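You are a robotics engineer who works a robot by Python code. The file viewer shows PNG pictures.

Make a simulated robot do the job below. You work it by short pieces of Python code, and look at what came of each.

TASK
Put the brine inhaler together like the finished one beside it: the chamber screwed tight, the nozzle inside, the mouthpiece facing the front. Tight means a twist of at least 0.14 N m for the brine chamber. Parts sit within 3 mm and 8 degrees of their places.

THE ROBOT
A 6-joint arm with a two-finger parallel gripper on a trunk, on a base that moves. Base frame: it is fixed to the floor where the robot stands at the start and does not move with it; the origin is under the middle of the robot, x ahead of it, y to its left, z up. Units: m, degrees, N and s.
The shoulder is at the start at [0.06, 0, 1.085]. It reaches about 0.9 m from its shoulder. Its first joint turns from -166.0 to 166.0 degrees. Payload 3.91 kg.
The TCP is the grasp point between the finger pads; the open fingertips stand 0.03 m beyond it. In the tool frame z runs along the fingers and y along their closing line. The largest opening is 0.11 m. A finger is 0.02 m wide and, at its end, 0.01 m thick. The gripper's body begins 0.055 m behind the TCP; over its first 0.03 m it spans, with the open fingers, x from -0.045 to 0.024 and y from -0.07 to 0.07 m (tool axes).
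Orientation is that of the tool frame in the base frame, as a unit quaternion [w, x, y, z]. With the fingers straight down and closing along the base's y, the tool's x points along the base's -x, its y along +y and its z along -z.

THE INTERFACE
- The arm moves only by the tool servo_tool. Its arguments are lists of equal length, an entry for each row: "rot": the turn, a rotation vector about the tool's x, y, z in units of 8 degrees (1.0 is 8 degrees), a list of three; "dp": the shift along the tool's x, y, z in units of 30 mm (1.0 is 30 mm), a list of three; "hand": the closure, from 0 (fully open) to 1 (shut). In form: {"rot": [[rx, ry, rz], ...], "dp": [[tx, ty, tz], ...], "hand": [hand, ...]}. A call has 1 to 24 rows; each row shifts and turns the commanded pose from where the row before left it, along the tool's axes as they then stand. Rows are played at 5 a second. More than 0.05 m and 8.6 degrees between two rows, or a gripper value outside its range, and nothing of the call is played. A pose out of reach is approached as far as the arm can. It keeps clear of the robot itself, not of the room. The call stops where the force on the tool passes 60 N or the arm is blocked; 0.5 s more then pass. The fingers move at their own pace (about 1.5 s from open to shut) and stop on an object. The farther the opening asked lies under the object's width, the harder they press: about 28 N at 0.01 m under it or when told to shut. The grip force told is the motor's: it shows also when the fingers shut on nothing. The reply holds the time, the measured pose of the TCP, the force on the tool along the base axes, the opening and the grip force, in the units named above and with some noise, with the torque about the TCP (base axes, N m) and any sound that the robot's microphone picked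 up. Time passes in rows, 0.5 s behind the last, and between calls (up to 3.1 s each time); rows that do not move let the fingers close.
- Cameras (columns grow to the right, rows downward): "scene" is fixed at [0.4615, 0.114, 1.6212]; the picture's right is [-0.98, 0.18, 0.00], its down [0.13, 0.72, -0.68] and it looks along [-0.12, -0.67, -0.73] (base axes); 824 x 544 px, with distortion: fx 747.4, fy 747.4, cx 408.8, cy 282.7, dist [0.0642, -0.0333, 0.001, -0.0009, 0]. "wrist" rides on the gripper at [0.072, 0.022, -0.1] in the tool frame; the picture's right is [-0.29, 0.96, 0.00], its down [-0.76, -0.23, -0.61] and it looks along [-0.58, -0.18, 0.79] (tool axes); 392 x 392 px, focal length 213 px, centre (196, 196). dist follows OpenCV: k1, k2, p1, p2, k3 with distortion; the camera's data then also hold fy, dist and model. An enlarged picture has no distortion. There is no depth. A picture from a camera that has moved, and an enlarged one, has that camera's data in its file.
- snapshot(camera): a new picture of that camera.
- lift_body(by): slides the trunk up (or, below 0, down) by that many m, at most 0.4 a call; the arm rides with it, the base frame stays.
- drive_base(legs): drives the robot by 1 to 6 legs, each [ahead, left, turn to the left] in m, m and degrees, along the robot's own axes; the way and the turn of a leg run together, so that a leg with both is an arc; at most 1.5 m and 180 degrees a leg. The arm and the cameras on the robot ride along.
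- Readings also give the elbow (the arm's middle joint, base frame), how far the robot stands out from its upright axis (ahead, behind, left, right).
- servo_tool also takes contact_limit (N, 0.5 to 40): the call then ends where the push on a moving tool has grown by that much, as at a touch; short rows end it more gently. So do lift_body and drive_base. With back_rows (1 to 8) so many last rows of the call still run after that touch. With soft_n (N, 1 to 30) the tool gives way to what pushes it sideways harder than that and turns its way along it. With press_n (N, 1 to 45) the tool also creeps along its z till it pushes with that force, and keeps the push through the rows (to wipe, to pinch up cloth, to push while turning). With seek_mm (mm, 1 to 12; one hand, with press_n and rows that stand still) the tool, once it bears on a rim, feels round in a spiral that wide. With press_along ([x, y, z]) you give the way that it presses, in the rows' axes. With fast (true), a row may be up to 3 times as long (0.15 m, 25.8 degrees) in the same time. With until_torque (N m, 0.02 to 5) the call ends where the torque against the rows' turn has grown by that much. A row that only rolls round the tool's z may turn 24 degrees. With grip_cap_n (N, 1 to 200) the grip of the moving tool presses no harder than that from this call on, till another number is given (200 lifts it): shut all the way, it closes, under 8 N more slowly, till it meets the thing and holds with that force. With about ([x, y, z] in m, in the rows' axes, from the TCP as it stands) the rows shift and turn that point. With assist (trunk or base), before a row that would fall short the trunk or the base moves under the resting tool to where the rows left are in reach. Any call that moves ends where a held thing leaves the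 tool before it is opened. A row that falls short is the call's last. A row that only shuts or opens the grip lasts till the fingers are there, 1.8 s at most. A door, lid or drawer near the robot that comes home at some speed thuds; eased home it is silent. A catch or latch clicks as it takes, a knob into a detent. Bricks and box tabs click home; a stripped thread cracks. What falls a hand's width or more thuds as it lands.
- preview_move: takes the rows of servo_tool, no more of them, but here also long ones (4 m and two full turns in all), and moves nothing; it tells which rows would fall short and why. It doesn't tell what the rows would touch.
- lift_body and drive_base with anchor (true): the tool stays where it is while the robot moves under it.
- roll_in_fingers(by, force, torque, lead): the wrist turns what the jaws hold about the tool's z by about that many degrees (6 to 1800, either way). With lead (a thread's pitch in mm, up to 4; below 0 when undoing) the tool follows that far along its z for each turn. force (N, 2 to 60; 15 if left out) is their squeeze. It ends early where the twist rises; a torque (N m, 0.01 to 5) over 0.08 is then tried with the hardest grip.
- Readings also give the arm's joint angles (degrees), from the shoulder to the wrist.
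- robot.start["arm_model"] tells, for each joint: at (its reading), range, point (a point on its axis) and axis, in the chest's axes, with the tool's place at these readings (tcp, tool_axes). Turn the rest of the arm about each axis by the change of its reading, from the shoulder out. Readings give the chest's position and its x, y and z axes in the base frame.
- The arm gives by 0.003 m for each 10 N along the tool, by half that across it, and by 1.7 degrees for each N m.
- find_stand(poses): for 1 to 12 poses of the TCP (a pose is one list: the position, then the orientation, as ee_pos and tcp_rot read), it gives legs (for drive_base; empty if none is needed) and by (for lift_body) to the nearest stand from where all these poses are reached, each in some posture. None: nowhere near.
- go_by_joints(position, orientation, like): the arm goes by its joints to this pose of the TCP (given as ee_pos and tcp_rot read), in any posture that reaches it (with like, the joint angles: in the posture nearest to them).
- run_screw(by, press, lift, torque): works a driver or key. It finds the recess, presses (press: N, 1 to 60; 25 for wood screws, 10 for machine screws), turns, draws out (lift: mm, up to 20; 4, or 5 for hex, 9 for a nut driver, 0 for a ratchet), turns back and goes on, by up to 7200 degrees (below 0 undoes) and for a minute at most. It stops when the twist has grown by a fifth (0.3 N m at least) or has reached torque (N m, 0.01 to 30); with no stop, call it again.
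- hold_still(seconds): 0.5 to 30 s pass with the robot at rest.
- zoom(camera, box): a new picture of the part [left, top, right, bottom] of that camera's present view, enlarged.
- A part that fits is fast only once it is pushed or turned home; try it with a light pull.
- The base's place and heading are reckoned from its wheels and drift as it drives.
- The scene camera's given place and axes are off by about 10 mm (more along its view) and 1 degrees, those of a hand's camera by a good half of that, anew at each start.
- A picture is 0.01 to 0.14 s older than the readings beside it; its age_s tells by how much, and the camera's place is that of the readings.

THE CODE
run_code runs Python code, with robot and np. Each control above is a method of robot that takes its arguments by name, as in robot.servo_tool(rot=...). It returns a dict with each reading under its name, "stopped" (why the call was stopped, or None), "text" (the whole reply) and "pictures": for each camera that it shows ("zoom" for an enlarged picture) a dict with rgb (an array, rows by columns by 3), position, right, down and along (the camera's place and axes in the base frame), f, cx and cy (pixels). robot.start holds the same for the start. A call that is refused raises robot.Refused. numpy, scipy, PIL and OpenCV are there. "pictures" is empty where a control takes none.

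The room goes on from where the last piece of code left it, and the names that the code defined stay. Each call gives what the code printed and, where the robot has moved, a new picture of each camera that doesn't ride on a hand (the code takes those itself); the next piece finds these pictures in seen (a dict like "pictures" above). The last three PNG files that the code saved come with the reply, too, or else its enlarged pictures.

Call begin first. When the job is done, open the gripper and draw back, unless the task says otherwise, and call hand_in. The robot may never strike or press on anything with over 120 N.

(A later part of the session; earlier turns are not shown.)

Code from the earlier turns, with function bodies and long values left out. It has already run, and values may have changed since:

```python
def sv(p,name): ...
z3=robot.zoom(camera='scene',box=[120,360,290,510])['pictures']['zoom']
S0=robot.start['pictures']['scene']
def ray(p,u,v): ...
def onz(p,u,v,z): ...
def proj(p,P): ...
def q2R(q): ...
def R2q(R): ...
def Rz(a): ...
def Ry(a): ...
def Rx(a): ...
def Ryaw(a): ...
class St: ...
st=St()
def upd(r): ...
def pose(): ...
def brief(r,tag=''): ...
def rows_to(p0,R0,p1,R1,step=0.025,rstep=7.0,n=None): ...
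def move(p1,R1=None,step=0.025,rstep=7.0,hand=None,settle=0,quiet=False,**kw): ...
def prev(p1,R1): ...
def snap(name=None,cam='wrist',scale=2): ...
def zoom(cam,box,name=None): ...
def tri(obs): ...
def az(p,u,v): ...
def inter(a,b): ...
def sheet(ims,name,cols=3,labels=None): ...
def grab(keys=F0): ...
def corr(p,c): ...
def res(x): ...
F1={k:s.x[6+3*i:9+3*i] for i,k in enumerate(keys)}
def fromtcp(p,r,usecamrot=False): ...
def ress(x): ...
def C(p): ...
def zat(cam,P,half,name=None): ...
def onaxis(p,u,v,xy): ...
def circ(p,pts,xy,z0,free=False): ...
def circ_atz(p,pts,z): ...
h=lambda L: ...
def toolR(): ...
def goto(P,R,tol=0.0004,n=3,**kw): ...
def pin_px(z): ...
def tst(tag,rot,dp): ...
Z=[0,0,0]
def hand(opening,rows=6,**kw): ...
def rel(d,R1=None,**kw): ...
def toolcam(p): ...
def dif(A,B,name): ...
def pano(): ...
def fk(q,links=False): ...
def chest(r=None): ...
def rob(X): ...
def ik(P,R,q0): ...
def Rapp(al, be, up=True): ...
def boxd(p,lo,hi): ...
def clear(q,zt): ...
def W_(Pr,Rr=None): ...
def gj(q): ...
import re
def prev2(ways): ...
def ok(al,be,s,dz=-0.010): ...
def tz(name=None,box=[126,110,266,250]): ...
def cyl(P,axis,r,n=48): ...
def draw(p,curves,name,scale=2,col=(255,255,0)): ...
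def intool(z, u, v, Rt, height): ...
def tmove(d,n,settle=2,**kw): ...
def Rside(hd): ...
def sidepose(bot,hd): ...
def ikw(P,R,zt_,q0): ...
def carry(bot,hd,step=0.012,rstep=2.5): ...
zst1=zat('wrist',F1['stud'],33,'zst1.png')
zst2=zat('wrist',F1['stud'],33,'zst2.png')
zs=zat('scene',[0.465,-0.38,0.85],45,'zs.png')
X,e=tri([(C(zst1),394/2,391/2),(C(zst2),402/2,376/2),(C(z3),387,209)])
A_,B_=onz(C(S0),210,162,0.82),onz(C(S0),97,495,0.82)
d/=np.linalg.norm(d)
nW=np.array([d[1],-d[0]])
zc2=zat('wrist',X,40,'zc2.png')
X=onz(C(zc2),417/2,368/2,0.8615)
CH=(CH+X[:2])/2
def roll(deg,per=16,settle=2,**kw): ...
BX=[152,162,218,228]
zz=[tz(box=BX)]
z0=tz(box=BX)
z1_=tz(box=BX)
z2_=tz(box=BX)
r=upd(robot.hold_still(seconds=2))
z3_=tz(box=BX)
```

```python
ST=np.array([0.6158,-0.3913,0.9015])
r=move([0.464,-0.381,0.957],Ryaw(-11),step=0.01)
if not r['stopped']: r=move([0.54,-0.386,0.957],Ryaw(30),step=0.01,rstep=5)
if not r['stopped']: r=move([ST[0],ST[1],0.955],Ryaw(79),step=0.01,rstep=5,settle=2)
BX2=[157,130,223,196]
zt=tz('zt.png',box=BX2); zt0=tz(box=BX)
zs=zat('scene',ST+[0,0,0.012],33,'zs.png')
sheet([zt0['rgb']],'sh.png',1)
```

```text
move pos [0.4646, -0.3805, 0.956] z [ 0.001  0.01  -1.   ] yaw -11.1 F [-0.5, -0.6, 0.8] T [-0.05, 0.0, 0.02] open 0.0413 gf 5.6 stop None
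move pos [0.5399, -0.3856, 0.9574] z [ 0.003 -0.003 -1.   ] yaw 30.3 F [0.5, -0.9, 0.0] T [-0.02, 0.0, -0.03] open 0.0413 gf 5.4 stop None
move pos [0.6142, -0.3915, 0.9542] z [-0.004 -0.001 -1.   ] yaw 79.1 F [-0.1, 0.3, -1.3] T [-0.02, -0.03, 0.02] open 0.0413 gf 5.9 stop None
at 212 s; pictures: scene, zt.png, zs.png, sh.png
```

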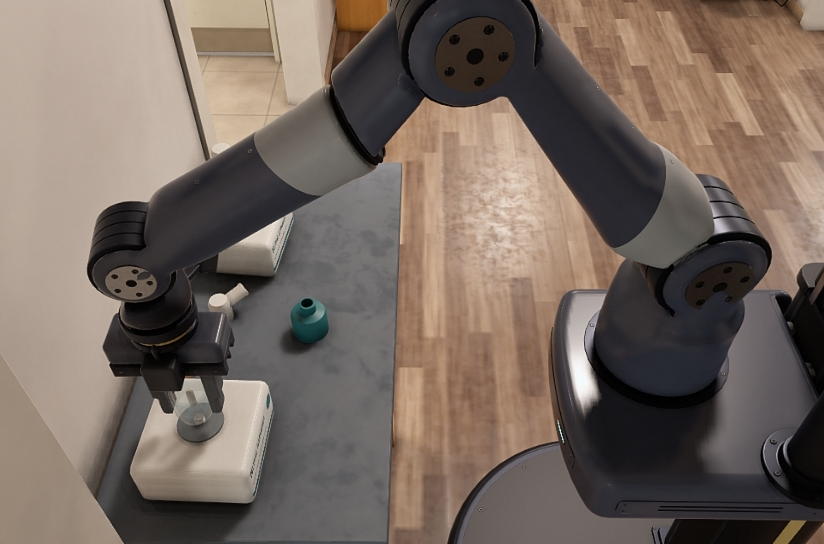

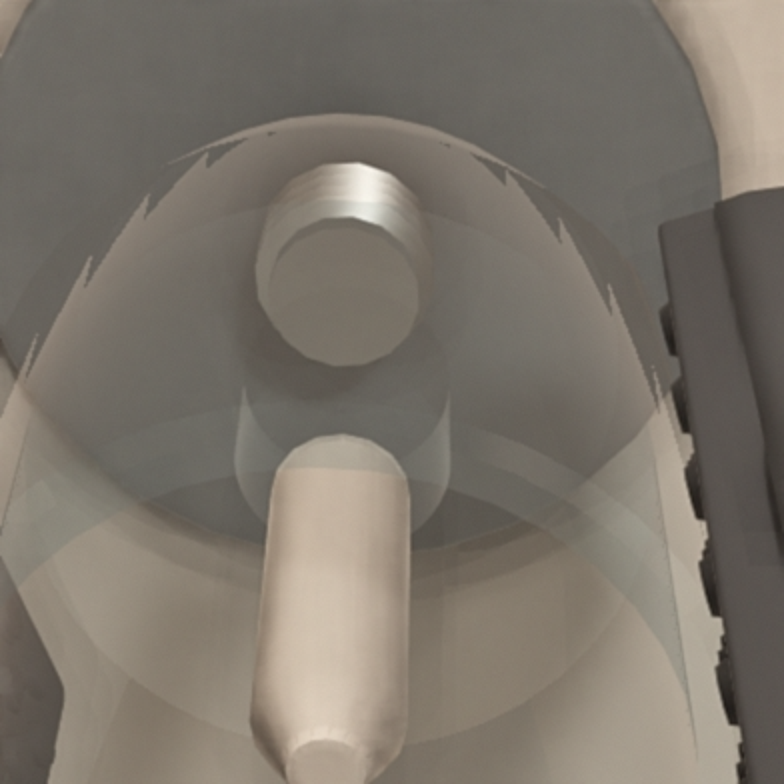

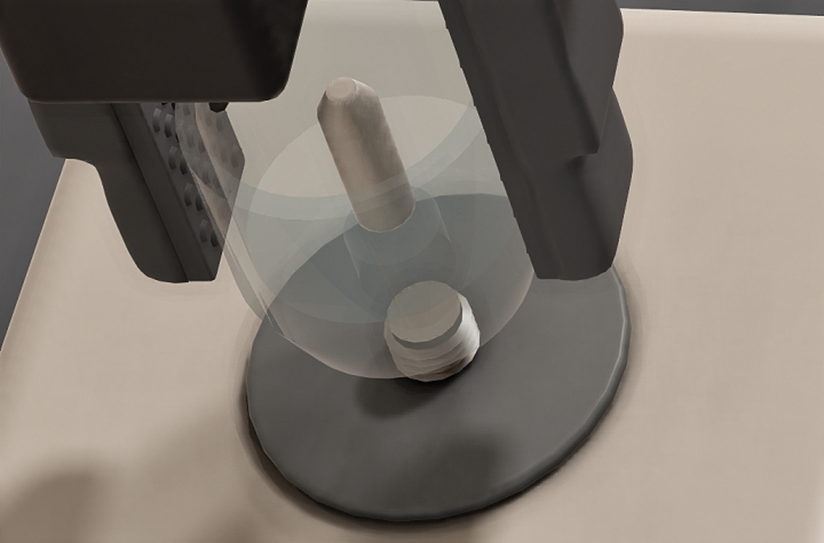

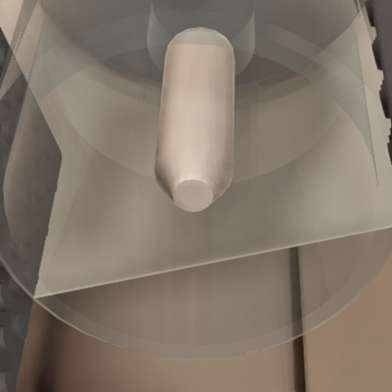

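```python
Xs,e=tri([(C(zt),344/2,297/2),(C(zs),425,312)]); print(Xs,e)
Xp,e=tri([(C(zt0),193,195),(C(zs),341,91)]); print(Xp,e)
p0,R0=pose()
print('wrist only',intool(zt,344/2,297/2,R0,Xs[2]-Xp[2]-0.0005),intool(zt0,193,195,R0,-0.0005))
print('scene only',onz(C(zs),425,312,Xs[2]),onz(C(zs),341,91,Xp[2]))
print('tool z',R0[:,2],toolR()[:,2])
```

```text
[ 0.61563728 -0.39258092  0.90154732] [0.0005, 0.0005]
[ 0.6154791  -0.39215934  0.95370339] [0.0008, 0.0008]
wrist only [-0.00030962 -0.00106458  0.05265168] [-0.00046714 -0.00047462  0.00049722]
scene only [ 0.61617019 -0.39269375  0.90154732] [ 0.61627719 -0.39243165  0.95370339]
tool z [-0.00435706 -0.00100578 -0.99999   ] [-0.00136828 -0.001707   -1.00002982]
at 212 s; pictures: none, as the robot has not moved
```

```python
r=tmove([0,-0.0004,0.007],3,settle=0,contact_limit=2.5)
if not r['stopped']: r=tmove([0,0,0.012],12,settle=0,contact_limit=2.5)
r=upd(robot.hold_still(seconds=1)); print(r['text'][:220])
zt=tz('zt.png',box=BX2)
zs=zat('scene',ST+[0,0,0.012],33,'zs.png')
```

```text
t pos [0.6146, -0.3908, 0.947] z [-0.006 -0.002 -1.   ] yaw 79.1 F [0.4, -0.2, -0.3] T [0.01, 0.0, 0.0] open 0.0413 gf 5.1 stop None
t pos [0.616, -0.3909, 0.9417] z [-0.004 -0.001 -1.   ] yaw 79.1 F [0.6, 0.7, -0.2] T [0.04, 0.0, -0.01] open 0.0413 gf 5.1 stop stopped in row 9: the force on the tool changed by as much as was asked; the commanded pose now lies on the row's line, as far along as the tool got
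time_s: 216.0
ee_pos: [0.616, -0.3909, 0.9417]
tcp_rot: [-0.001, -0.637, 0.771, 0.001]
wrist_force: [1.6, 1.5, -0.2]
mean force: [0.25, 1.15, -0.45]
wrist_torque: [0.01, -0.02, -0.02]
opening: 0.0413
gripper_force: 6.2
j
at 216 s; pictures: scene, zt.png, zs.png
```

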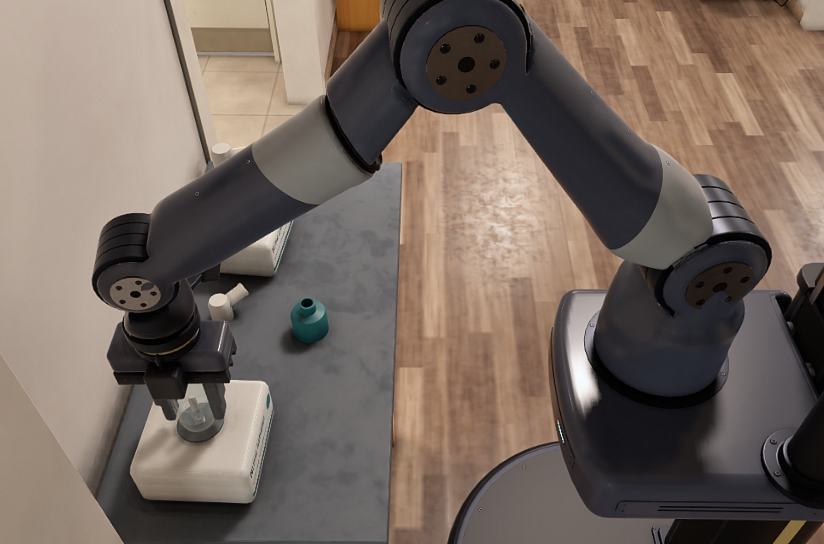

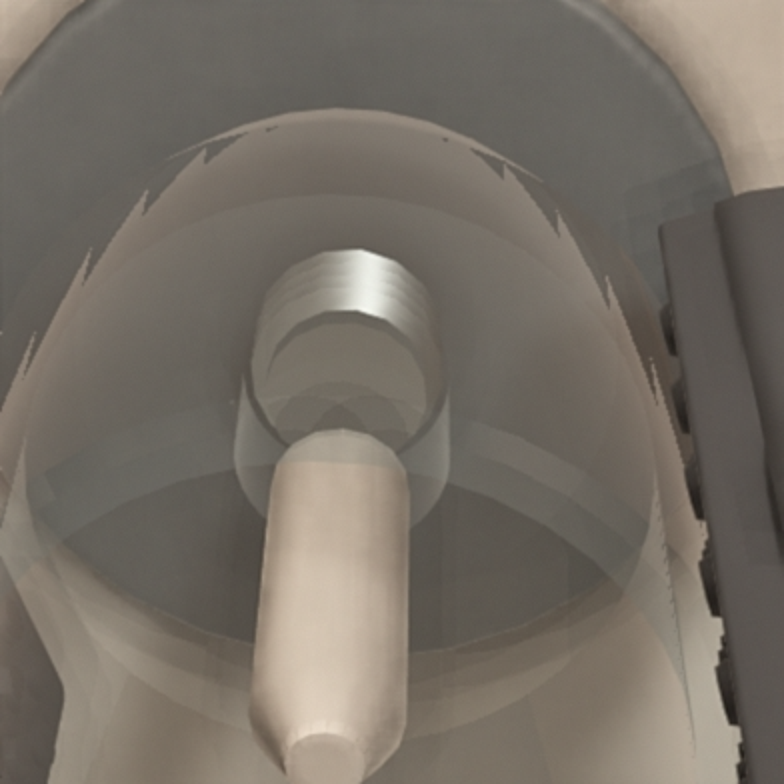

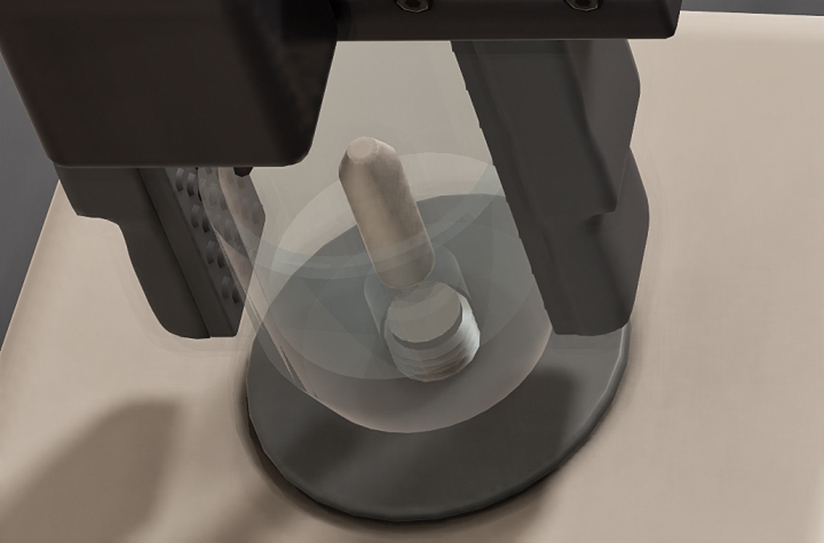

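```python
def pinz(name=None):
    z=zoom('scene',[150,378,250,444]); 
    if name: sv(z,name)
    return z
r=upd(robot.servo_tool(rot=[Z]*6,dp=[Z]*6,hand=[st.hand]*6,press_n=3)); brief(r,'press')
for i in range(2):
    r=roll(90,per=10,settle=2,press_n=3,until_torque=0.1); print([l for l in r['text'].split('\n') if l.startswith(('mean','heard'))])
    if r['stopped']: break
zt=tz('zt.png',box=BX2); zs=pinz('zs.png'); print(r['text'])
```

```text
press pos [0.616, -0.3909, 0.9416] z [-0.004 -0.001 -1.   ] yaw 79.1 F [1.2, 0.1, 1.6] T [-0.04, -0.01, 0.02] open 0.0413 gf 5.4 stop None
roll pos [0.6161, -0.3911, 0.9412] z [ 0.  0. -1.] yaw -11.1 F [4.2, -2.6, 2.4] T [0.01, -0.04, 0.01] open 0.0413 gf 6.1 stop None
['mean force: [1.18, -2.25, 2.25]']
roll pos [0.6156, -0.3925, 0.9397] z [-0.002 -0.001 -1.   ] yaw -101.2 F [-0.1, -2.4, 2.2] T [0.0, -0.02, 0.01] open 0.0413 gf 5.6 stop None
['mean force: [-0.08, -2.51, 2.22]']
time_s: 222.1
ee_pos: [0.6156, -0.3925, 0.9397]
tcp_rot: [0.0, 0.773, 0.635, -0.001]
wrist_force: [-0.1, -2.4, 2.2]
mean force: [-0.08, -2.51, 2.22]
wrist_torque: [0.0, -0.02, 0.01]
opening: 0.0413
gripper_force: 5.6
joint angles: [-9.5, 49.7, 0.0, 70.8, -0.1, 59.5, 99.1]
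elbow: [0.3421, -0.3804, 1.3417]
joints allow a turn about the tool's z of: [70.0, -270.0]
trunk travel left (down, up): [-0.524, 0.066]
robot x, y, heading: [0.0279, -0.3644, -11.5]
stands out: [0.642, 0.296, 0.296, 0.296]
chest position: [0.0247, -0.3623, 1.084]
chest axes: [[0.9803, -0.1977, -0.0009], [0.1977, 0.9803, -0.0004], [0.001, 0.0002, 1.0]]
at 222 s; pictures: scene, zt.png, zs.png
```

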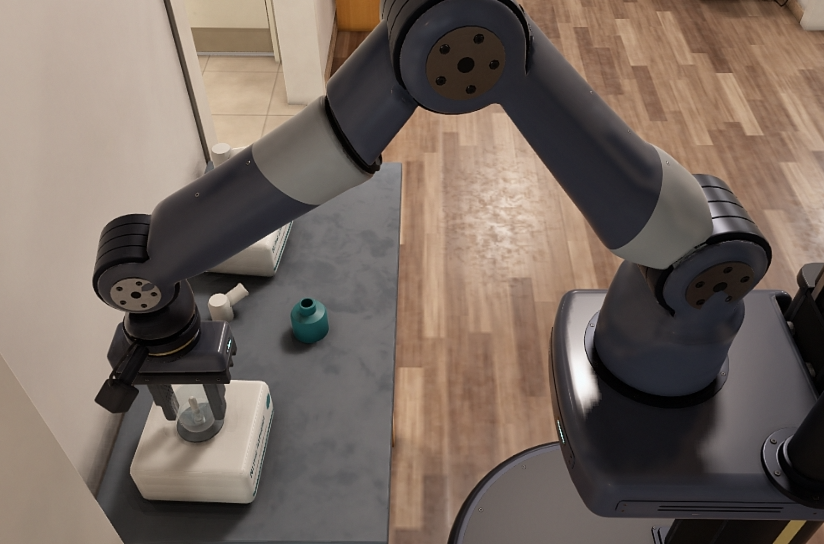

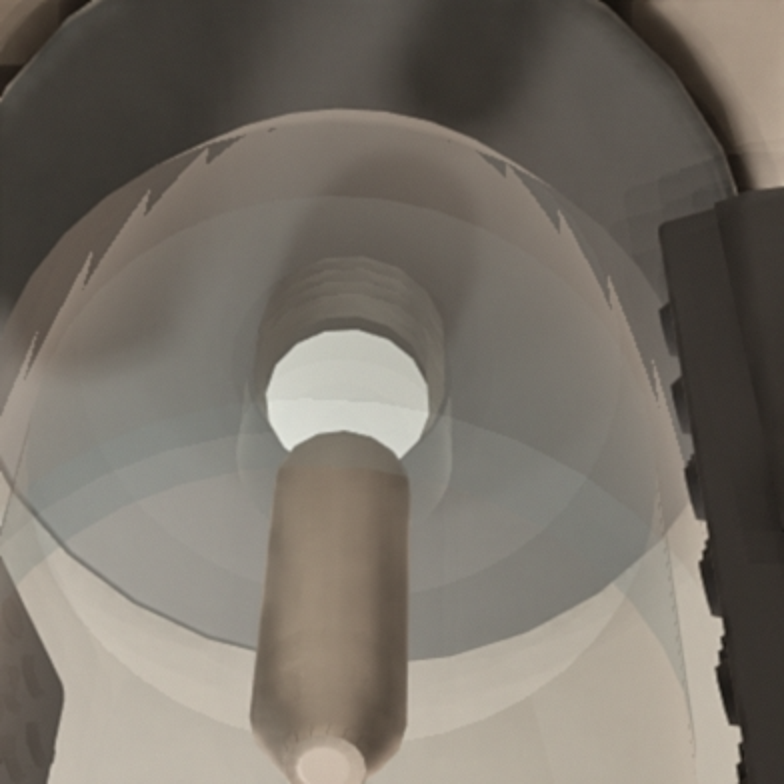

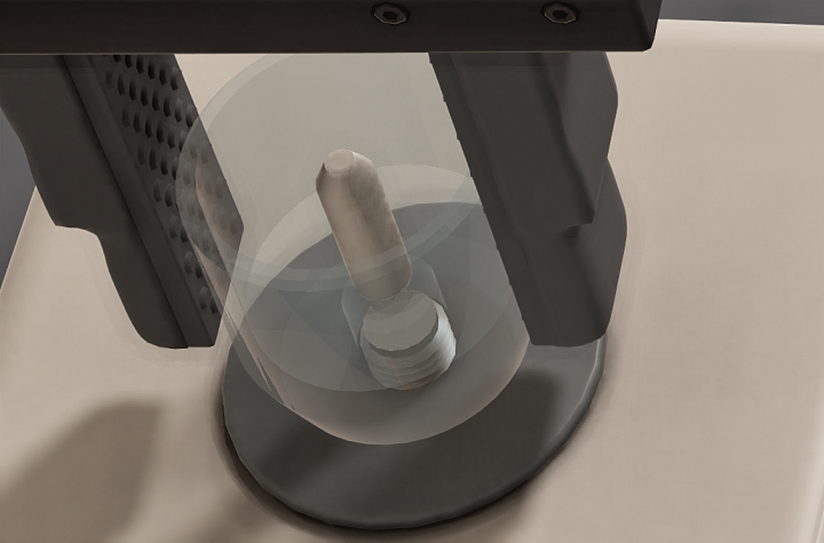

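```python
def mf(r):
    m=re.search(r'mean force: \[(.*?)\]',r['text']); return np.array(eval(m.group(1))) if m else None
for i in range(3):
    r=tmove([0,0,-0.0008],1,settle=5); print(mf(r))
    if mf(r)[2]<-1.5: break
zs=pinz('zs.png')
```

```text
t pos [0.6156, -0.3925, 0.9397] z [-0.003 -0.003 -1.   ] yaw -100.9 F [-0.7, -2.8, 2.2] T [0.0, -0.02, -0.01] open 0.0417 gf 5.8 stop None
[-0.13 -2.31  2.16]
t pos [0.6156, -0.3925, 0.9397] z [-0.002 -0.004 -1.   ] yaw -100.9 F [-0.2, -2.1, -0.5] T [-0.06, -0.01, 0.01] open 0.0417 gf 5.4 stop None
[-0.09 -2.35 -0.36]
t pos [0.6157, -0.3925, 0.9397] z [-0.002 -0.004 -1.   ] yaw -100.9 F [-0.3, -2.4, -3.7] T [-0.07, -0.06, 0.01] open 0.0417 gf 5.8 stop None
[-0.78 -2.64 -3.5 ]
at 226 s; pictures: scene, zs.png
```

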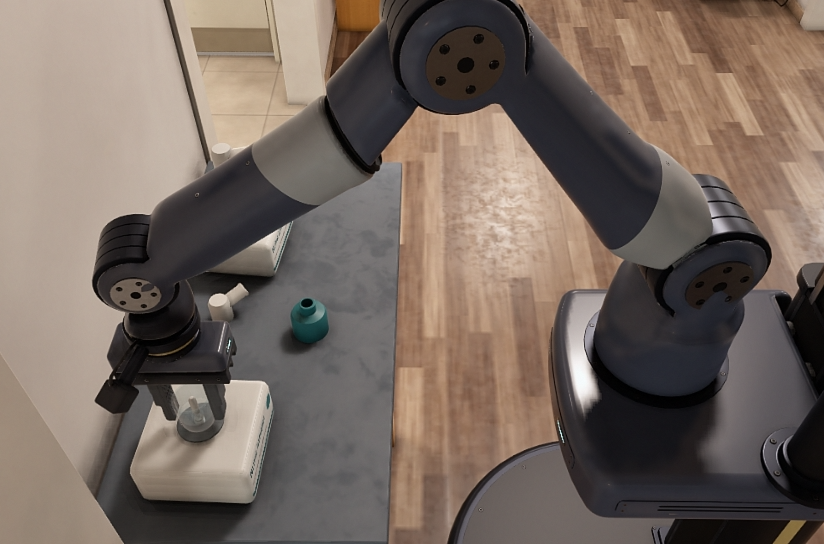

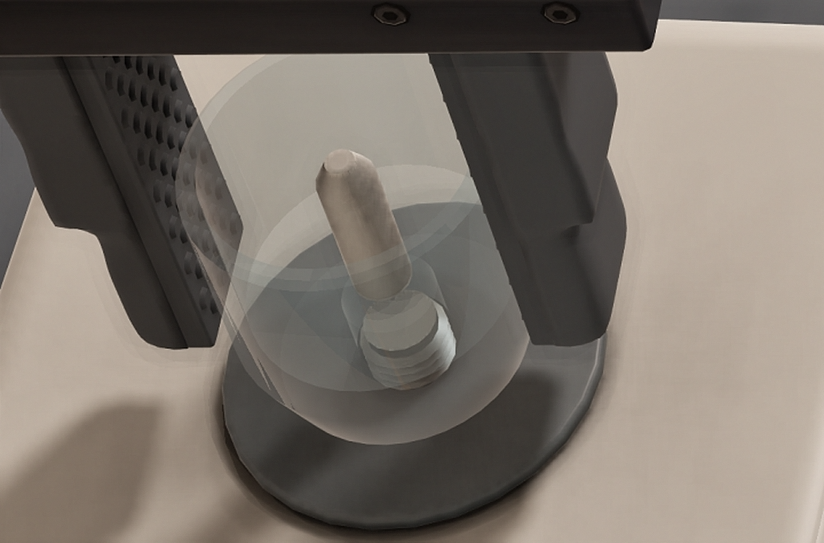

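```python
def wmove(d,n=1,settle=2,**kw):
    return tmove(pose()[1].T@np.array(d,float),n,settle,**kw)
r=wmove([0,-0.0003,-0.001],settle=4); print(mf(r))
def still(rows,opening=None,**kw):
    if opening is not None: st.hand=float(1-opening/0.11)
    return upd(robot.servo_tool(rot=[Z]*rows,dp=[Z]*rows,hand=[st.hand]*rows,**kw))
def heard(r): return [l for l in r['text'].split('\n') if l.startswith('heard')]
def yaw(): R=pose()[1]; return np.degrees(np.arctan2(-R[1,0],-R[0,0]))
def stroke(lim=0.08):
    still(3,0.052)
    roll(yaw()-79,per=20,settle=1)
    still(3,0.045); r=still(5,0.0398); print('grip',r['opening'],r['gripper_force'],mf(r))
    r=roll(180,per=10,settle=2,press_n=2.5,until_torque=lim); print(mf(r),heard(r))
    return r
ims=[]
for i in range(3):
    r=stroke(); ims.append(pinz()['rgb'][100:500,150:650])
    if r['stopped']: break
sheet(ims,'sh.png',3)
```

```text
t pos [0.6156, -0.3925, 0.9397] z [-0.003 -0.003 -1.   ] yaw -100.9 F [0.2, 0.9, -0.6] T [0.02, 0.0, -0.03] open 0.0417 gf 5.3 stop None
[-0.6   0.41 -1.26]
roll pos [0.6155, -0.3922, 0.9396] z [-0.004 -0.001 -1.   ] yaw 78.6 F [-0.7, 0.1, 0.9] T [-0.02, 0.03, -0.01] open 0.0525 gf 0.0 stop None
grip 0.0413 5.4 [-0.02 -1.18  0.21]
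roll pos [0.6166, -0.3906, 0.9379] z [-0.003  0.003 -1.   ] yaw -101.2 F [1.4, 1.9, 3.4] T [0.0, -0.04, -0.01] open 0.0413 gf 5.8 stop None
[0.94 1.54 2.33] []
roll pos [0.6146, -0.3915, 0.9379] z [-0.002  0.006 -1.   ] yaw 79.1 F [-0.1, 0.5, 0.1] T [-0.02, 0.02, 0.03] open 0.0522 gf 0.1 stop None
grip 0.0412 5.2 [ 0.33 -0.07  1.55]
roll pos [0.6152, -0.3917, 0.9372] z [ 0.     0.003 -1.   ] yaw -101.0 F [1.2, 1.2, 1.8] T [-0.01, -0.07, 0.05] open 0.0412 gf 6.1 stop None
[0.65 1.9  2.31] []
roll pos [0.6151, -0.3918, 0.9369] z [-0.003 -0.003 -1.   ] yaw 79.1 F [-1.0, 0.3, 0.6] T [0.02, 0.0, 0.01] open 0.0526 gf 0.1 stop None
grip 0.0417 3.2 [ 0.47 -0.7  -0.02]
roll pos [0.6154, -0.392, 0.9353] z [ 0.002  0.001 -1.   ] yaw -101.1 F [1.2, 1.8, 3.2] T [0.02, -0.04, 0.03] open 0.0417 gf 2.7 stop None
[0.95 1.8  2.61] []
at 258 s; pictures: scene, sh.png
```

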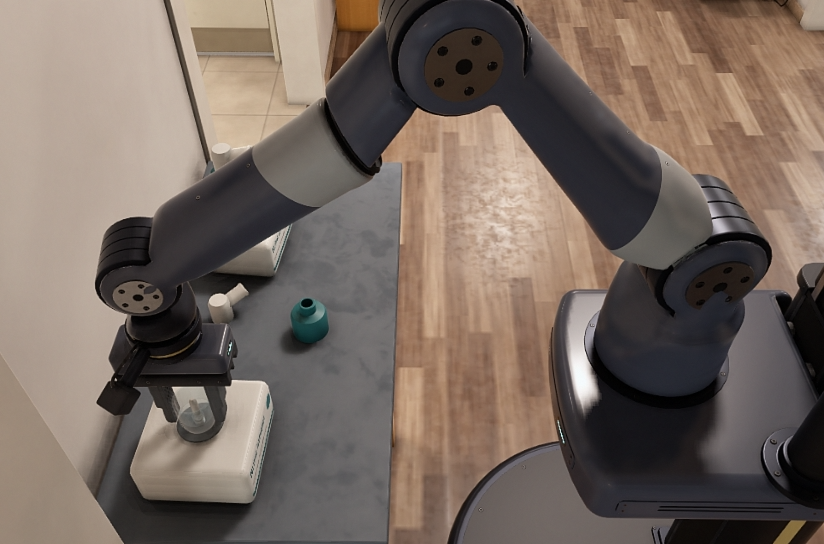

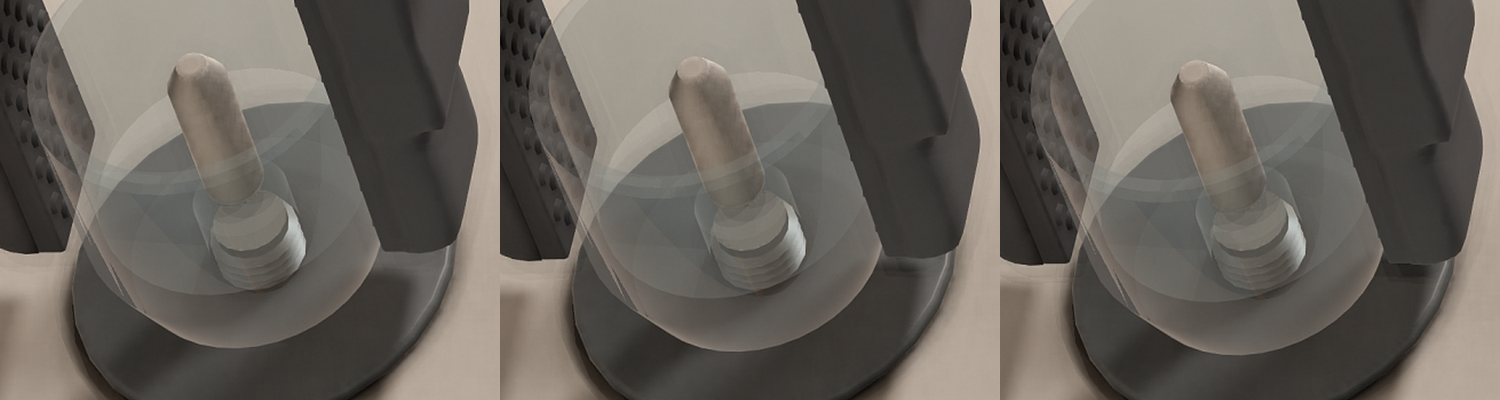

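```python
def stroke(lim=0.08,op=0.038,up=0.0012,cap=12,press=2.5):
    still(3,0.052,grip_cap_n=cap)
    if up: wmove([0,0,up],settle=0)
    roll(yaw()-79,per=20,settle=1)
    still(3,0.045); r=still(6,op); print('grip',r['opening'],r['gripper_force'],mf(r))
    r=roll(180,per=8.5,settle=2,press_n=press,until_torque=lim); print(mf(r),heard(r))
    return r
ims=[]
for i in range(4):
    r=stroke(); ims.append(pinz()['rgb'][100:500,150:650])
    if r['stopped']: break
sheet(ims,'sh.png',2)
```

```text
t pos [0.6154, -0.3914, 0.936] z [ 0.  0. -1.] yaw -101.1 F [0.3, -0.4, -0.3] T [-0.02, 0.02, 0.0] open 0.0514 gf 0.1 stop None
roll pos [0.6152, -0.3911, 0.9363] z [-0.003 -0.003 -1.   ] yaw 79.3 F [0.4, 1.1, -0.4] T [-0.04, -0.02, 0.01] open 0.0514 gf 0.0 stop None
grip 0.0411 10.0 [ 0.75  0.64 -0.13]
roll pos [0.6158, -0.391, 0.9358] z [-0.003 -0.003 -1.   ] yaw -100.9 F [0.3, -2.4, 2.0] T [0.0, -0.02, -0.04] open 0.041 gf 10.0 stop None
[ 0.16 -2.56  2.62] []
t pos [0.6159, -0.3919, 0.9358] z [-0.003 -0.003 -1.   ] yaw -100.9 F [0.1, 0.5, 0.1] T [0.0, 0.0, -0.01] open 0.0519 gf 0.1 stop None
roll pos [0.6159, -0.3921, 0.9358] z [-0.002 -0.001 -1.   ] yaw 79.3 F [-0.3, -0.2, -0.8] T [0.02, -0.01, -0.02] open 0.0519 gf 0.2 stop None
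grip 0.0414 8.1 [ 0.56  0.94 -0.02]
roll pos [0.617, -0.3923, 0.9344] z [-0.     0.003 -1.   ] yaw -83.3 F [1.3, 1.4, -0.4] T [0.05, -0.02, -0.12] open 0.0413 gf 7.9 stop stopped in row 22: the torque grew by the amount asked; the commanded pose is now the measured one
None []
at 282 s; pictures: scene, sh.png
```

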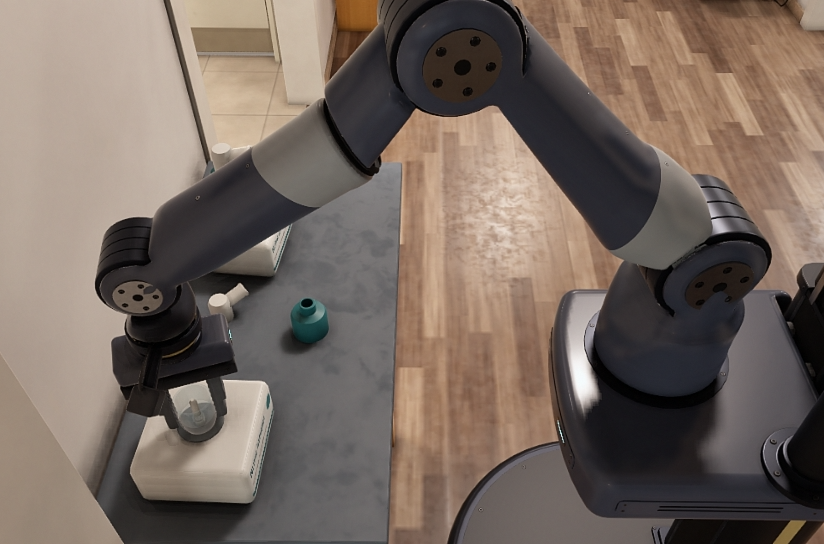

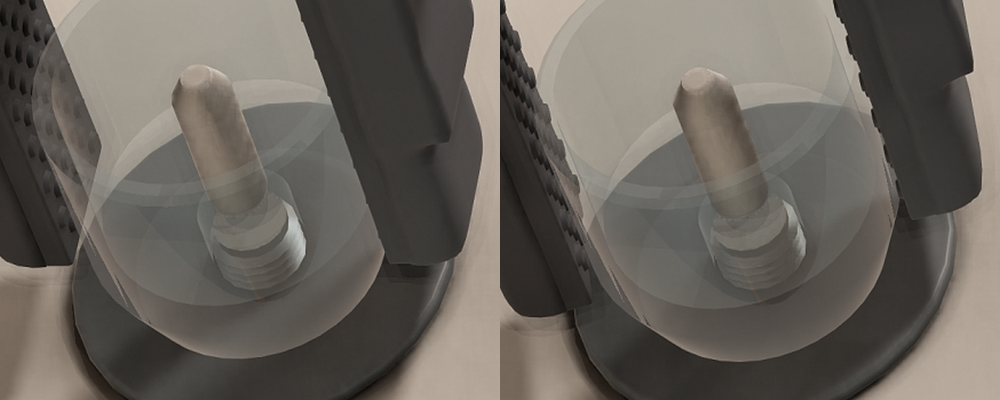

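```python
def avg(n=6):
    F=[];T=[]
    for i in range(n):
        r=upd(robot.hold_still(seconds=0.5)); F.append(r['wrist_force']);T.append(r['wrist_torque'])
    return np.round(np.mean(F,0),2),np.round(np.mean(T,0),3)
print(r['text'])
print(avg())
still(4,0.056); print(avg())
zp=pinz('zp.png')
p=C(zp); ax=onz(p,401,320,0.9015); print(ax,'pin tip',onaxis(p,347,177,ax))
```

```text
time_s: 281.9
ee_pos: [0.617, -0.3923, 0.9344]
tcp_rot: [-0.001, 0.664, 0.747, 0.001]
wrist_force: [1.3, 1.4, -0.4]
wrist_torque: [0.05, -0.02, -0.12]
opening: 0.0413
gripper_force: 7.9
joint angles: [-9.3, 50.1, 0.0, 71.1, 0.2, 58.7, 81.0]
elbow: [0.344, -0.3849, 1.34]
joints allow a turn about the tool's z of: [90.0, -250.0]
trunk travel left (down, up): [-0.524, 0.066]
robot x, y, heading: [0.0279, -0.3644, -11.5]
stands out: [0.647, 0.296, 0.296, 0.296]
chest position: [0.025, -0.362, 1.0839]
chest axes: [[0.9803, -0.1977, -0.0011], [0.1977, 0.9803, -0.0007], [0.0012, 0.0005, 1.0]]
stopped in row 22: the torque grew by the amount asked; the commanded pose is now the measured one
(array([0.28, 0.18, 0.32]), array([-0.003, -0.005, -0.08 ]))
(array([ 0.02,  0.22, -0.25]), array([-0.007, -0.005, -0.005]))
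[ 0.61616647 -0.39275737  0.9015    ] pin tip (0.9356, 0.0001)
at 289 s; pictures: scene, zp.png
```

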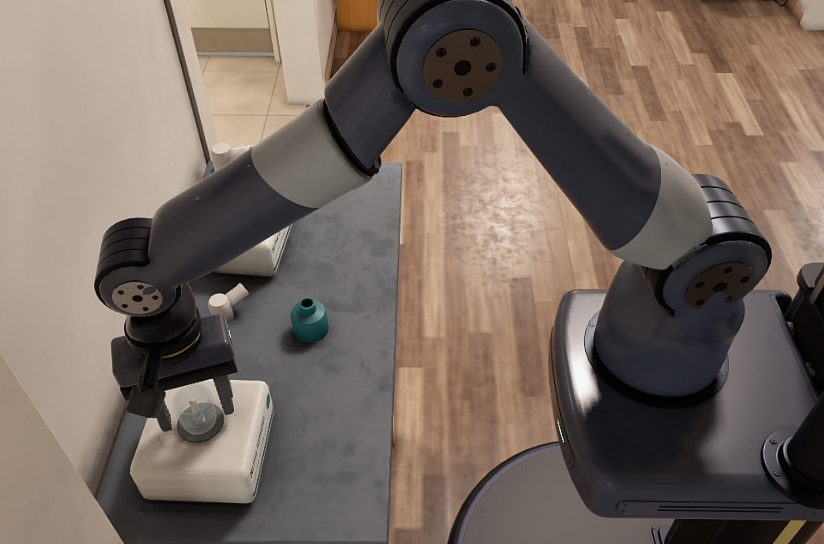

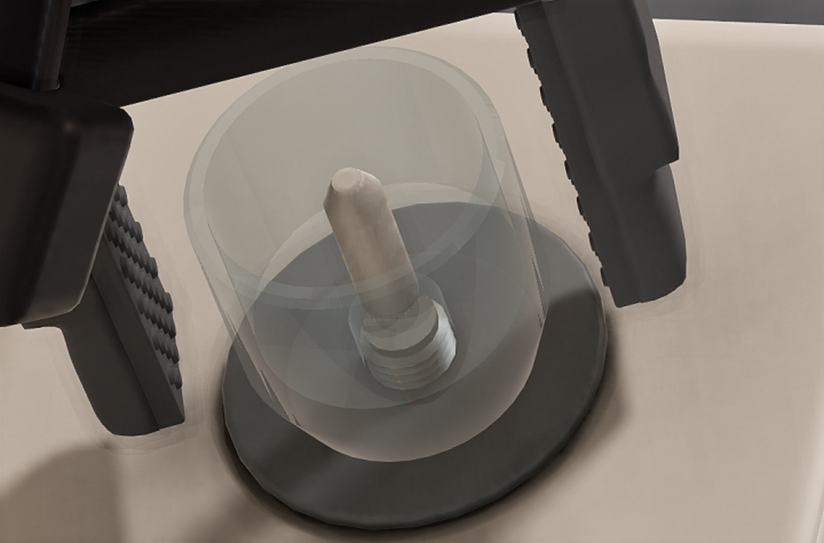

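```python
wmove([0,0,0.002],settle=0)
roll(yaw()-80,per=20,settle=1)
print('zero',avg(8))
still(3,0.045,grip_cap_n=18); r=still(7,0.034); print(r['opening'],r['gripper_force'])
r=tmove([0,0,0.0015],1,settle=2); F,T=avg(4); print(F,T)
log=[]
for i in range(14):
    r=upd(robot.servo_tool(rot=[[0,0,1.5/8],Z],dp=[Z,Z],hand=[st.hand]*2))
    F,T=avg(4); log.append((yaw(),T[2])); print(i,round(yaw(),1),F,T,st.r['opening'],st.r['gripper_force'],heard(r))
    if T[2]>0.13 or r['stopped'] or heard(r): break
zp=pinz('zp.png')
```

```text
t pos [0.6166, -0.3926, 0.9355] z [-0.001  0.001 -1.   ] yaw -83.0 F [-0.6, 0.3, 0.7] T [0.02, 0.0, 0.01] open 0.0561 gf 0.1 stop None
roll pos [0.6169, -0.3927, 0.9352] z [-0.003  0.003 -1.   ] yaw 80.0 F [-0.4, 0.5, -1.0] T [-0.03, -0.03, -0.02] open 0.0561 gf 0.1 stop None
zero (array([-0.06, -0.12, -0.05]), array([ 0.   ,  0.011, -0.001]))
0.0415 15.7
t pos [0.6154, -0.3918, 0.9358] z [ 0.006 -0.    -1.   ] yaw 79.9 F [0.1, 1.4, 2.4] T [0.01, -0.03, 0.0] open 0.0415 gf 16.0 stop None
[1.05 1.52 2.48] [ 0.045 -0.048 -0.005]
0 78.9 [0.5  1.9  2.55] [ 0.01  -0.025  0.143] 0.0415 15.7 []
at 305 s; pictures: scene, zp.png
```

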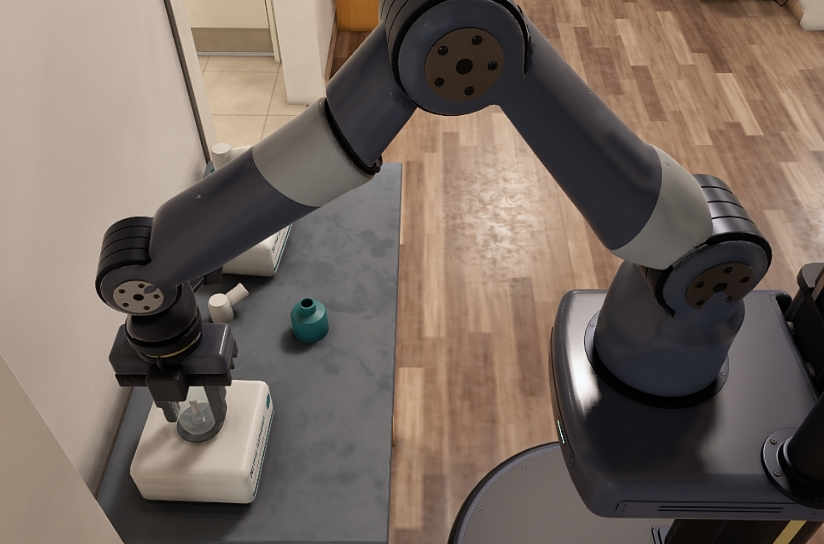

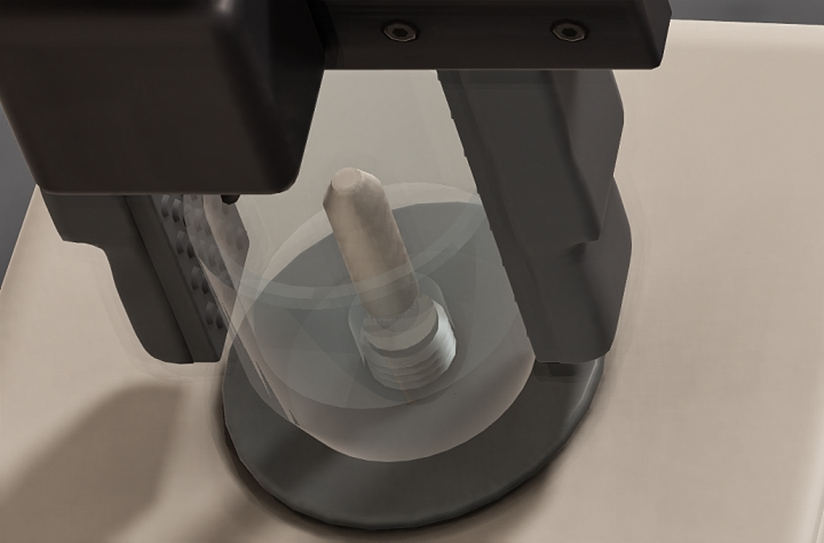

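```python
for i in range(16):
    r=upd(robot.servo_tool(rot=[[0,0,1.0/8],Z],dp=[Z,Z],hand=[st.hand]*2))
    F,T=avg(6); log.append((yaw(),T[2])); print(i,round(yaw(),1),F,T,st.r['opening'],st.r['gripper_force'],heard(r))
    if T[2]>0.19 or r['stopped'] or heard(r): break
zp=pinz('zp.png')
zb=zoom('scene',[120,360,290,510],'zb.png')
```

```text
0 77.7 [0.98 1.58 2.63] [ 0.01  -0.028  0.173] 0.0415 15.5 []
1 76.9 [1.22 1.7  2.35] [ 0.018 -0.032  0.152] 0.0415 16.2 []
2 75.8 [1.05 1.45 2.33] [ 0.022 -0.022  0.18 ] 0.0415 16.5 []
3 74.9 [1.03 1.53 2.4 ] [ 0.025 -0.035  0.172] 0.0415 15.4 []
4 73.9 [0.97 1.2  2.82] [ 0.017 -0.02   0.188] 0.0415 16.0 []
5 73.0 [1.13 1.77 2.08] [ 0.025 -0.037  0.175] 0.0415 15.3 []
6 71.8 [0.9  1.58 2.7 ] [-0.017 -0.105  0.172] 0.0415 15.6 []
7 70.9 [-0.18 -1.63  2.22] [-0.028 -0.118  0.155] 0.0415 15.7 []
8 70.0 [ 0.03 -1.52  2.15] [-0.082 -0.043  0.203] 0.0415 15.4 []
at 337 s; pictures: scene, zp.png, zb.png
```

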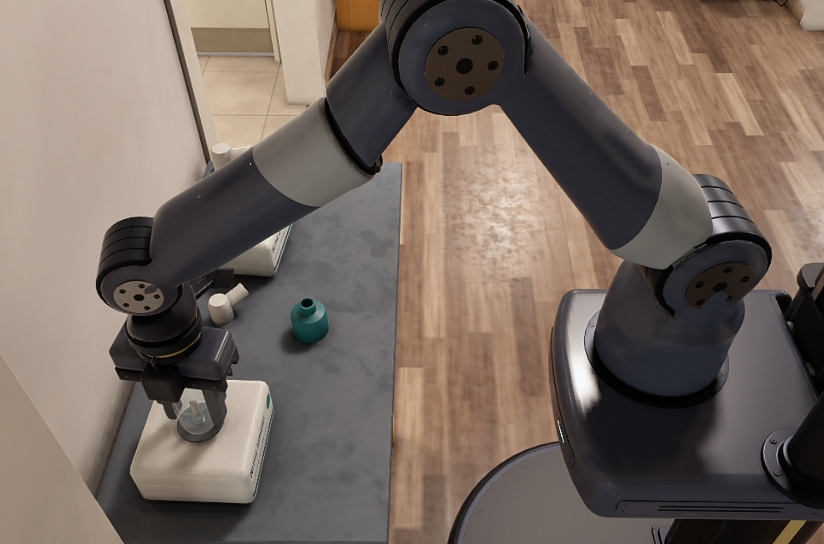

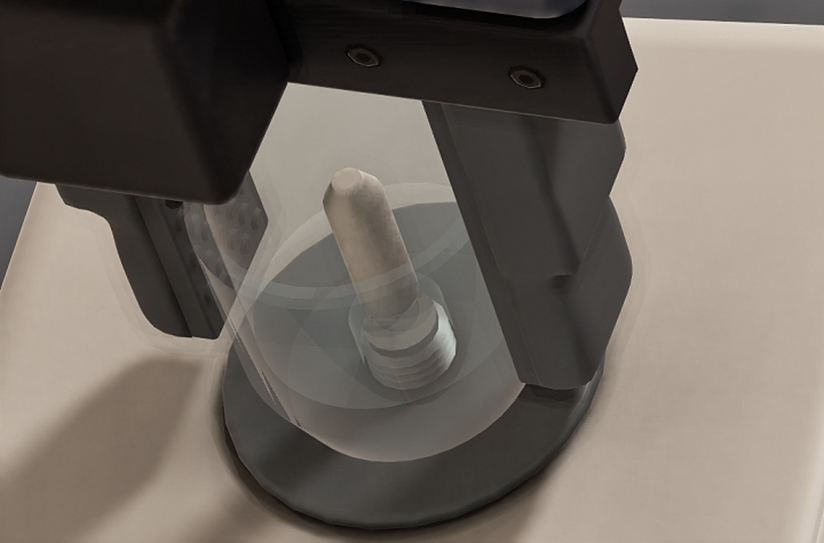

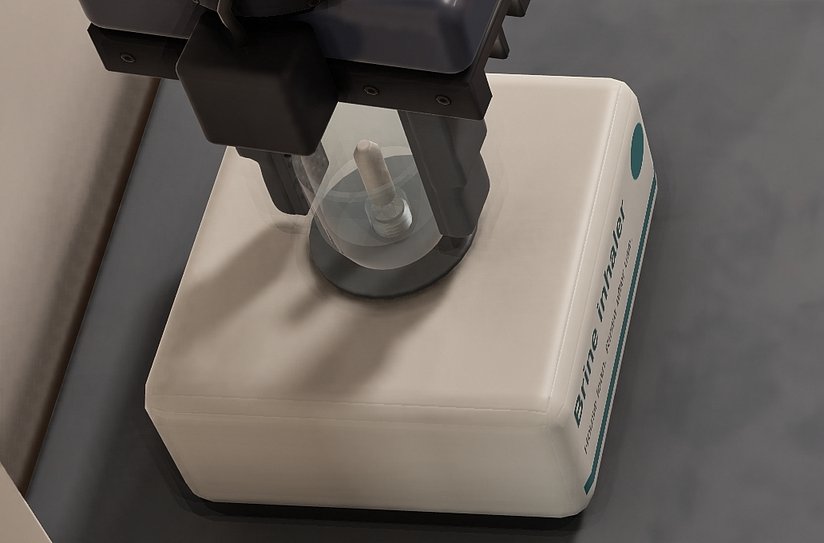

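```python
for i in range(8):
    r=upd(robot.servo_tool(rot=[[0,0,2.0/8],Z],dp=[Z,Z],hand=[st.hand]*2))
    F,T=avg(10); log.append((yaw(),T[2])); print(i,round(yaw(),1),F,T,st.r['opening'],st.r['gripper_force'],heard(r))
    if T[2]>0.205 or r['stopped'] or heard(r): break
print(avg(10))
```

```text
0 67.6 [ 0.14 -1.83  2.28] [-0.067 -0.066  0.135] 0.0414 15.3 []
1 65.9 [-0.13 -1.99  2.51] [-0.006 -0.026  0.185] 0.0414 15.5 []
2 63.6 [0.79 1.44 2.76] [ 0.017 -0.097  0.177] 0.0414 14.7 []
3 61.8 [-0.29 -2.08  2.47] [-0.066 -0.082  0.164] 0.0409 15.3 []
4 59.7 [1.1  1.69 2.64] [-0.025 -0.045  0.161] 0.0408 15.1 []
5 58.1 [0.61 1.08 2.53] [ 0.01  -0.012  0.203] 0.041 15.4 []
6 55.9 [-0.43 -2.21  2.45] [-0.129 -0.021  0.343] 0.0411 14.9 []
(array([-0.1 , -2.18,  2.28]), array([-0.189, -0.018,  0.241]))
at 382 s; pictures: scene
```

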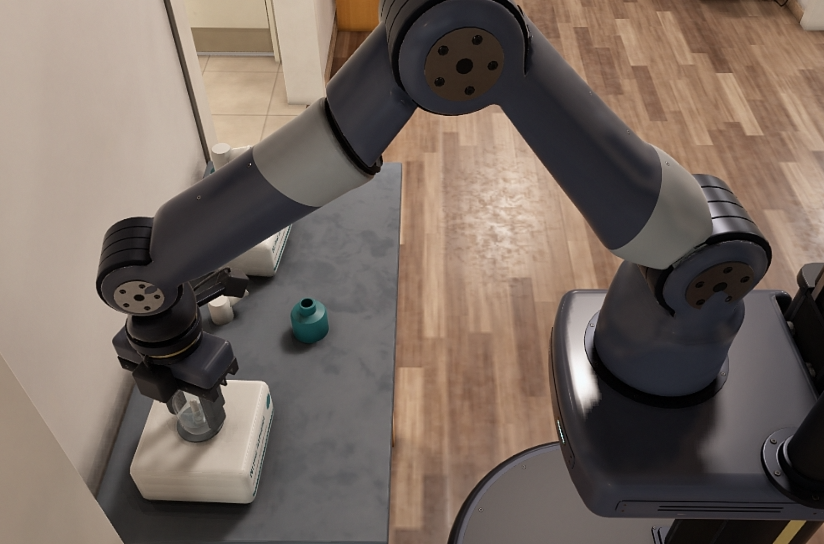

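```python
SOUNDS=[]
def upd(r):
    if 'ee_pos' in r: st.r=r
    hh=heard(r)
    if hh: SOUNDS.append((r.get('time_s'),hh)); print('   !!',hh)
    return r
for i in range(8):
    r=upd(robot.hold_still(seconds=0.5)); print(r['wrist_force'],r['wrist_torque'],r['opening'])
still(5,0.058); print(avg(3))
wmove([0,0,0.06],4,settle=0)
roll(yaw()+11,per=20,settle=1)
zp=pinz('zp.png'); p=C(zp)
zb=zoom('scene',[120,360,290,510],'zb.png')
```

```text
[-0.3, -2.0, 1.5] [-0.17, 0.0, 0.21] 0.0411
[1.3, -1.8, 1.6] [-0.19, -0.03, 0.17] 0.0411
[0.6, -2.5, 1.8] [-0.17, 0.0, 0.19] 0.0411
[-0.8, -2.3, 1.6] [-0.19, -0.02, 0.24] 0.0411
[0.2, -1.3, 2.3] [-0.18, -0.03, 0.23] 0.0411
[1.0, -1.6, 1.7] [-0.18, -0.01, 0.16] 0.0411
[-0.8, -1.8, 1.7] [-0.16, -0.01, 0.15] 0.0411
[-0.7, -1.3, 1.6] [-0.15, 0.01, 0.17] 0.0411
(array([ 0.27,  0.53, -0.43]), array([ 0.007, -0.013,  0.   ]))
t pos [0.616, -0.3923, 0.9954] z [ 0.004  0.005 -1.   ] yaw 55.4 F [0.0, 0.0, -0.5] T [0.03, 0.01, -0.02] open 0.058 gf 0.1 stop None
roll pos [0.6158, -0.3912, 0.9957] z [ 0.002  0.002 -1.   ] yaw -11.4 F [0.4, 0.9, -0.2] T [-0.01, -0.02, 0.0] open 0.058 gf 0.0 stop None
at 391 s; pictures: scene, zp.png, zb.png
```

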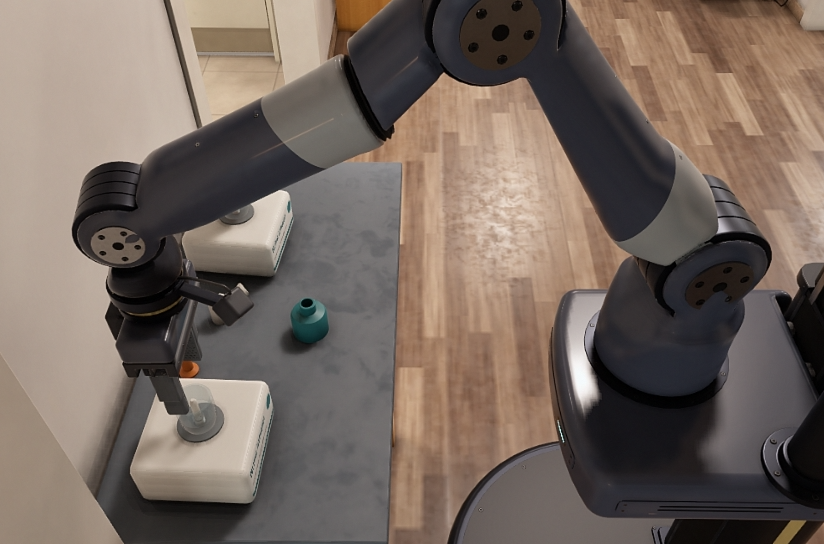

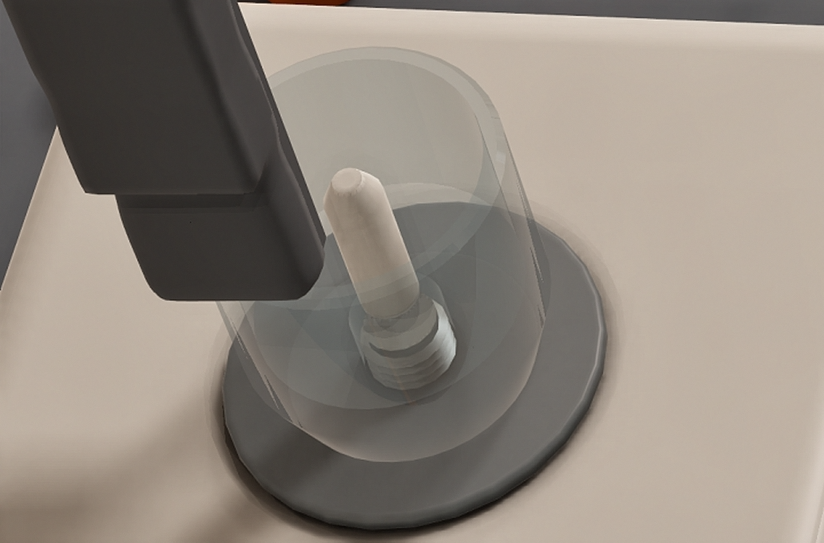

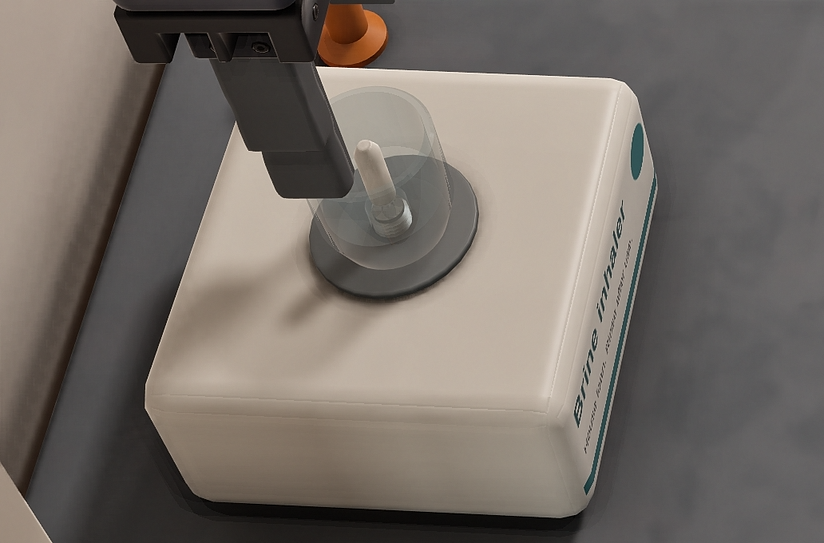

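```python
NZ=np.array([0.6446,-0.5243,0.868])
hand(0.04,rows=3,grip_cap_n=6)
move([0.625,-0.47,0.995],Ryaw(-12))
move([0.635,-0.522,0.96],Ryaw(-12),step=0.015,settle=2,contact_limit=4)
zn1=zat('wrist',NZ,33,'zn1.png'); w=snap('w.png')
zs=zoom('scene',[40,130,330,420],'zs.png')
```

```text
hand pos [0.6158, -0.3912, 0.996] z [-0.002  0.002 -1.   ] yaw -10.8 F [0.6, -0.3, -0.8] T [0.0, 0.02, -0.01] open 0.041 gf 0.1 stop None
move pos [0.6242, -0.4713, 0.9945] z [ 0.007  0.005 -1.   ] yaw -11.9 F [-0.6, -0.5, 0.7] T [0.03, 0.02, 0.01] open 0.0408 gf 0.1 stop None
move pos [0.6357, -0.5224, 0.9586] z [-0.006 -0.001 -1.   ] yaw -12.0 F [1.2, -0.3, 0.8] T [-0.05, -0.02, 0.04] open 0.0408 gf 0.0 stop None
at 397 s; pictures: scene, zn1.png, w.png, zs.png
```

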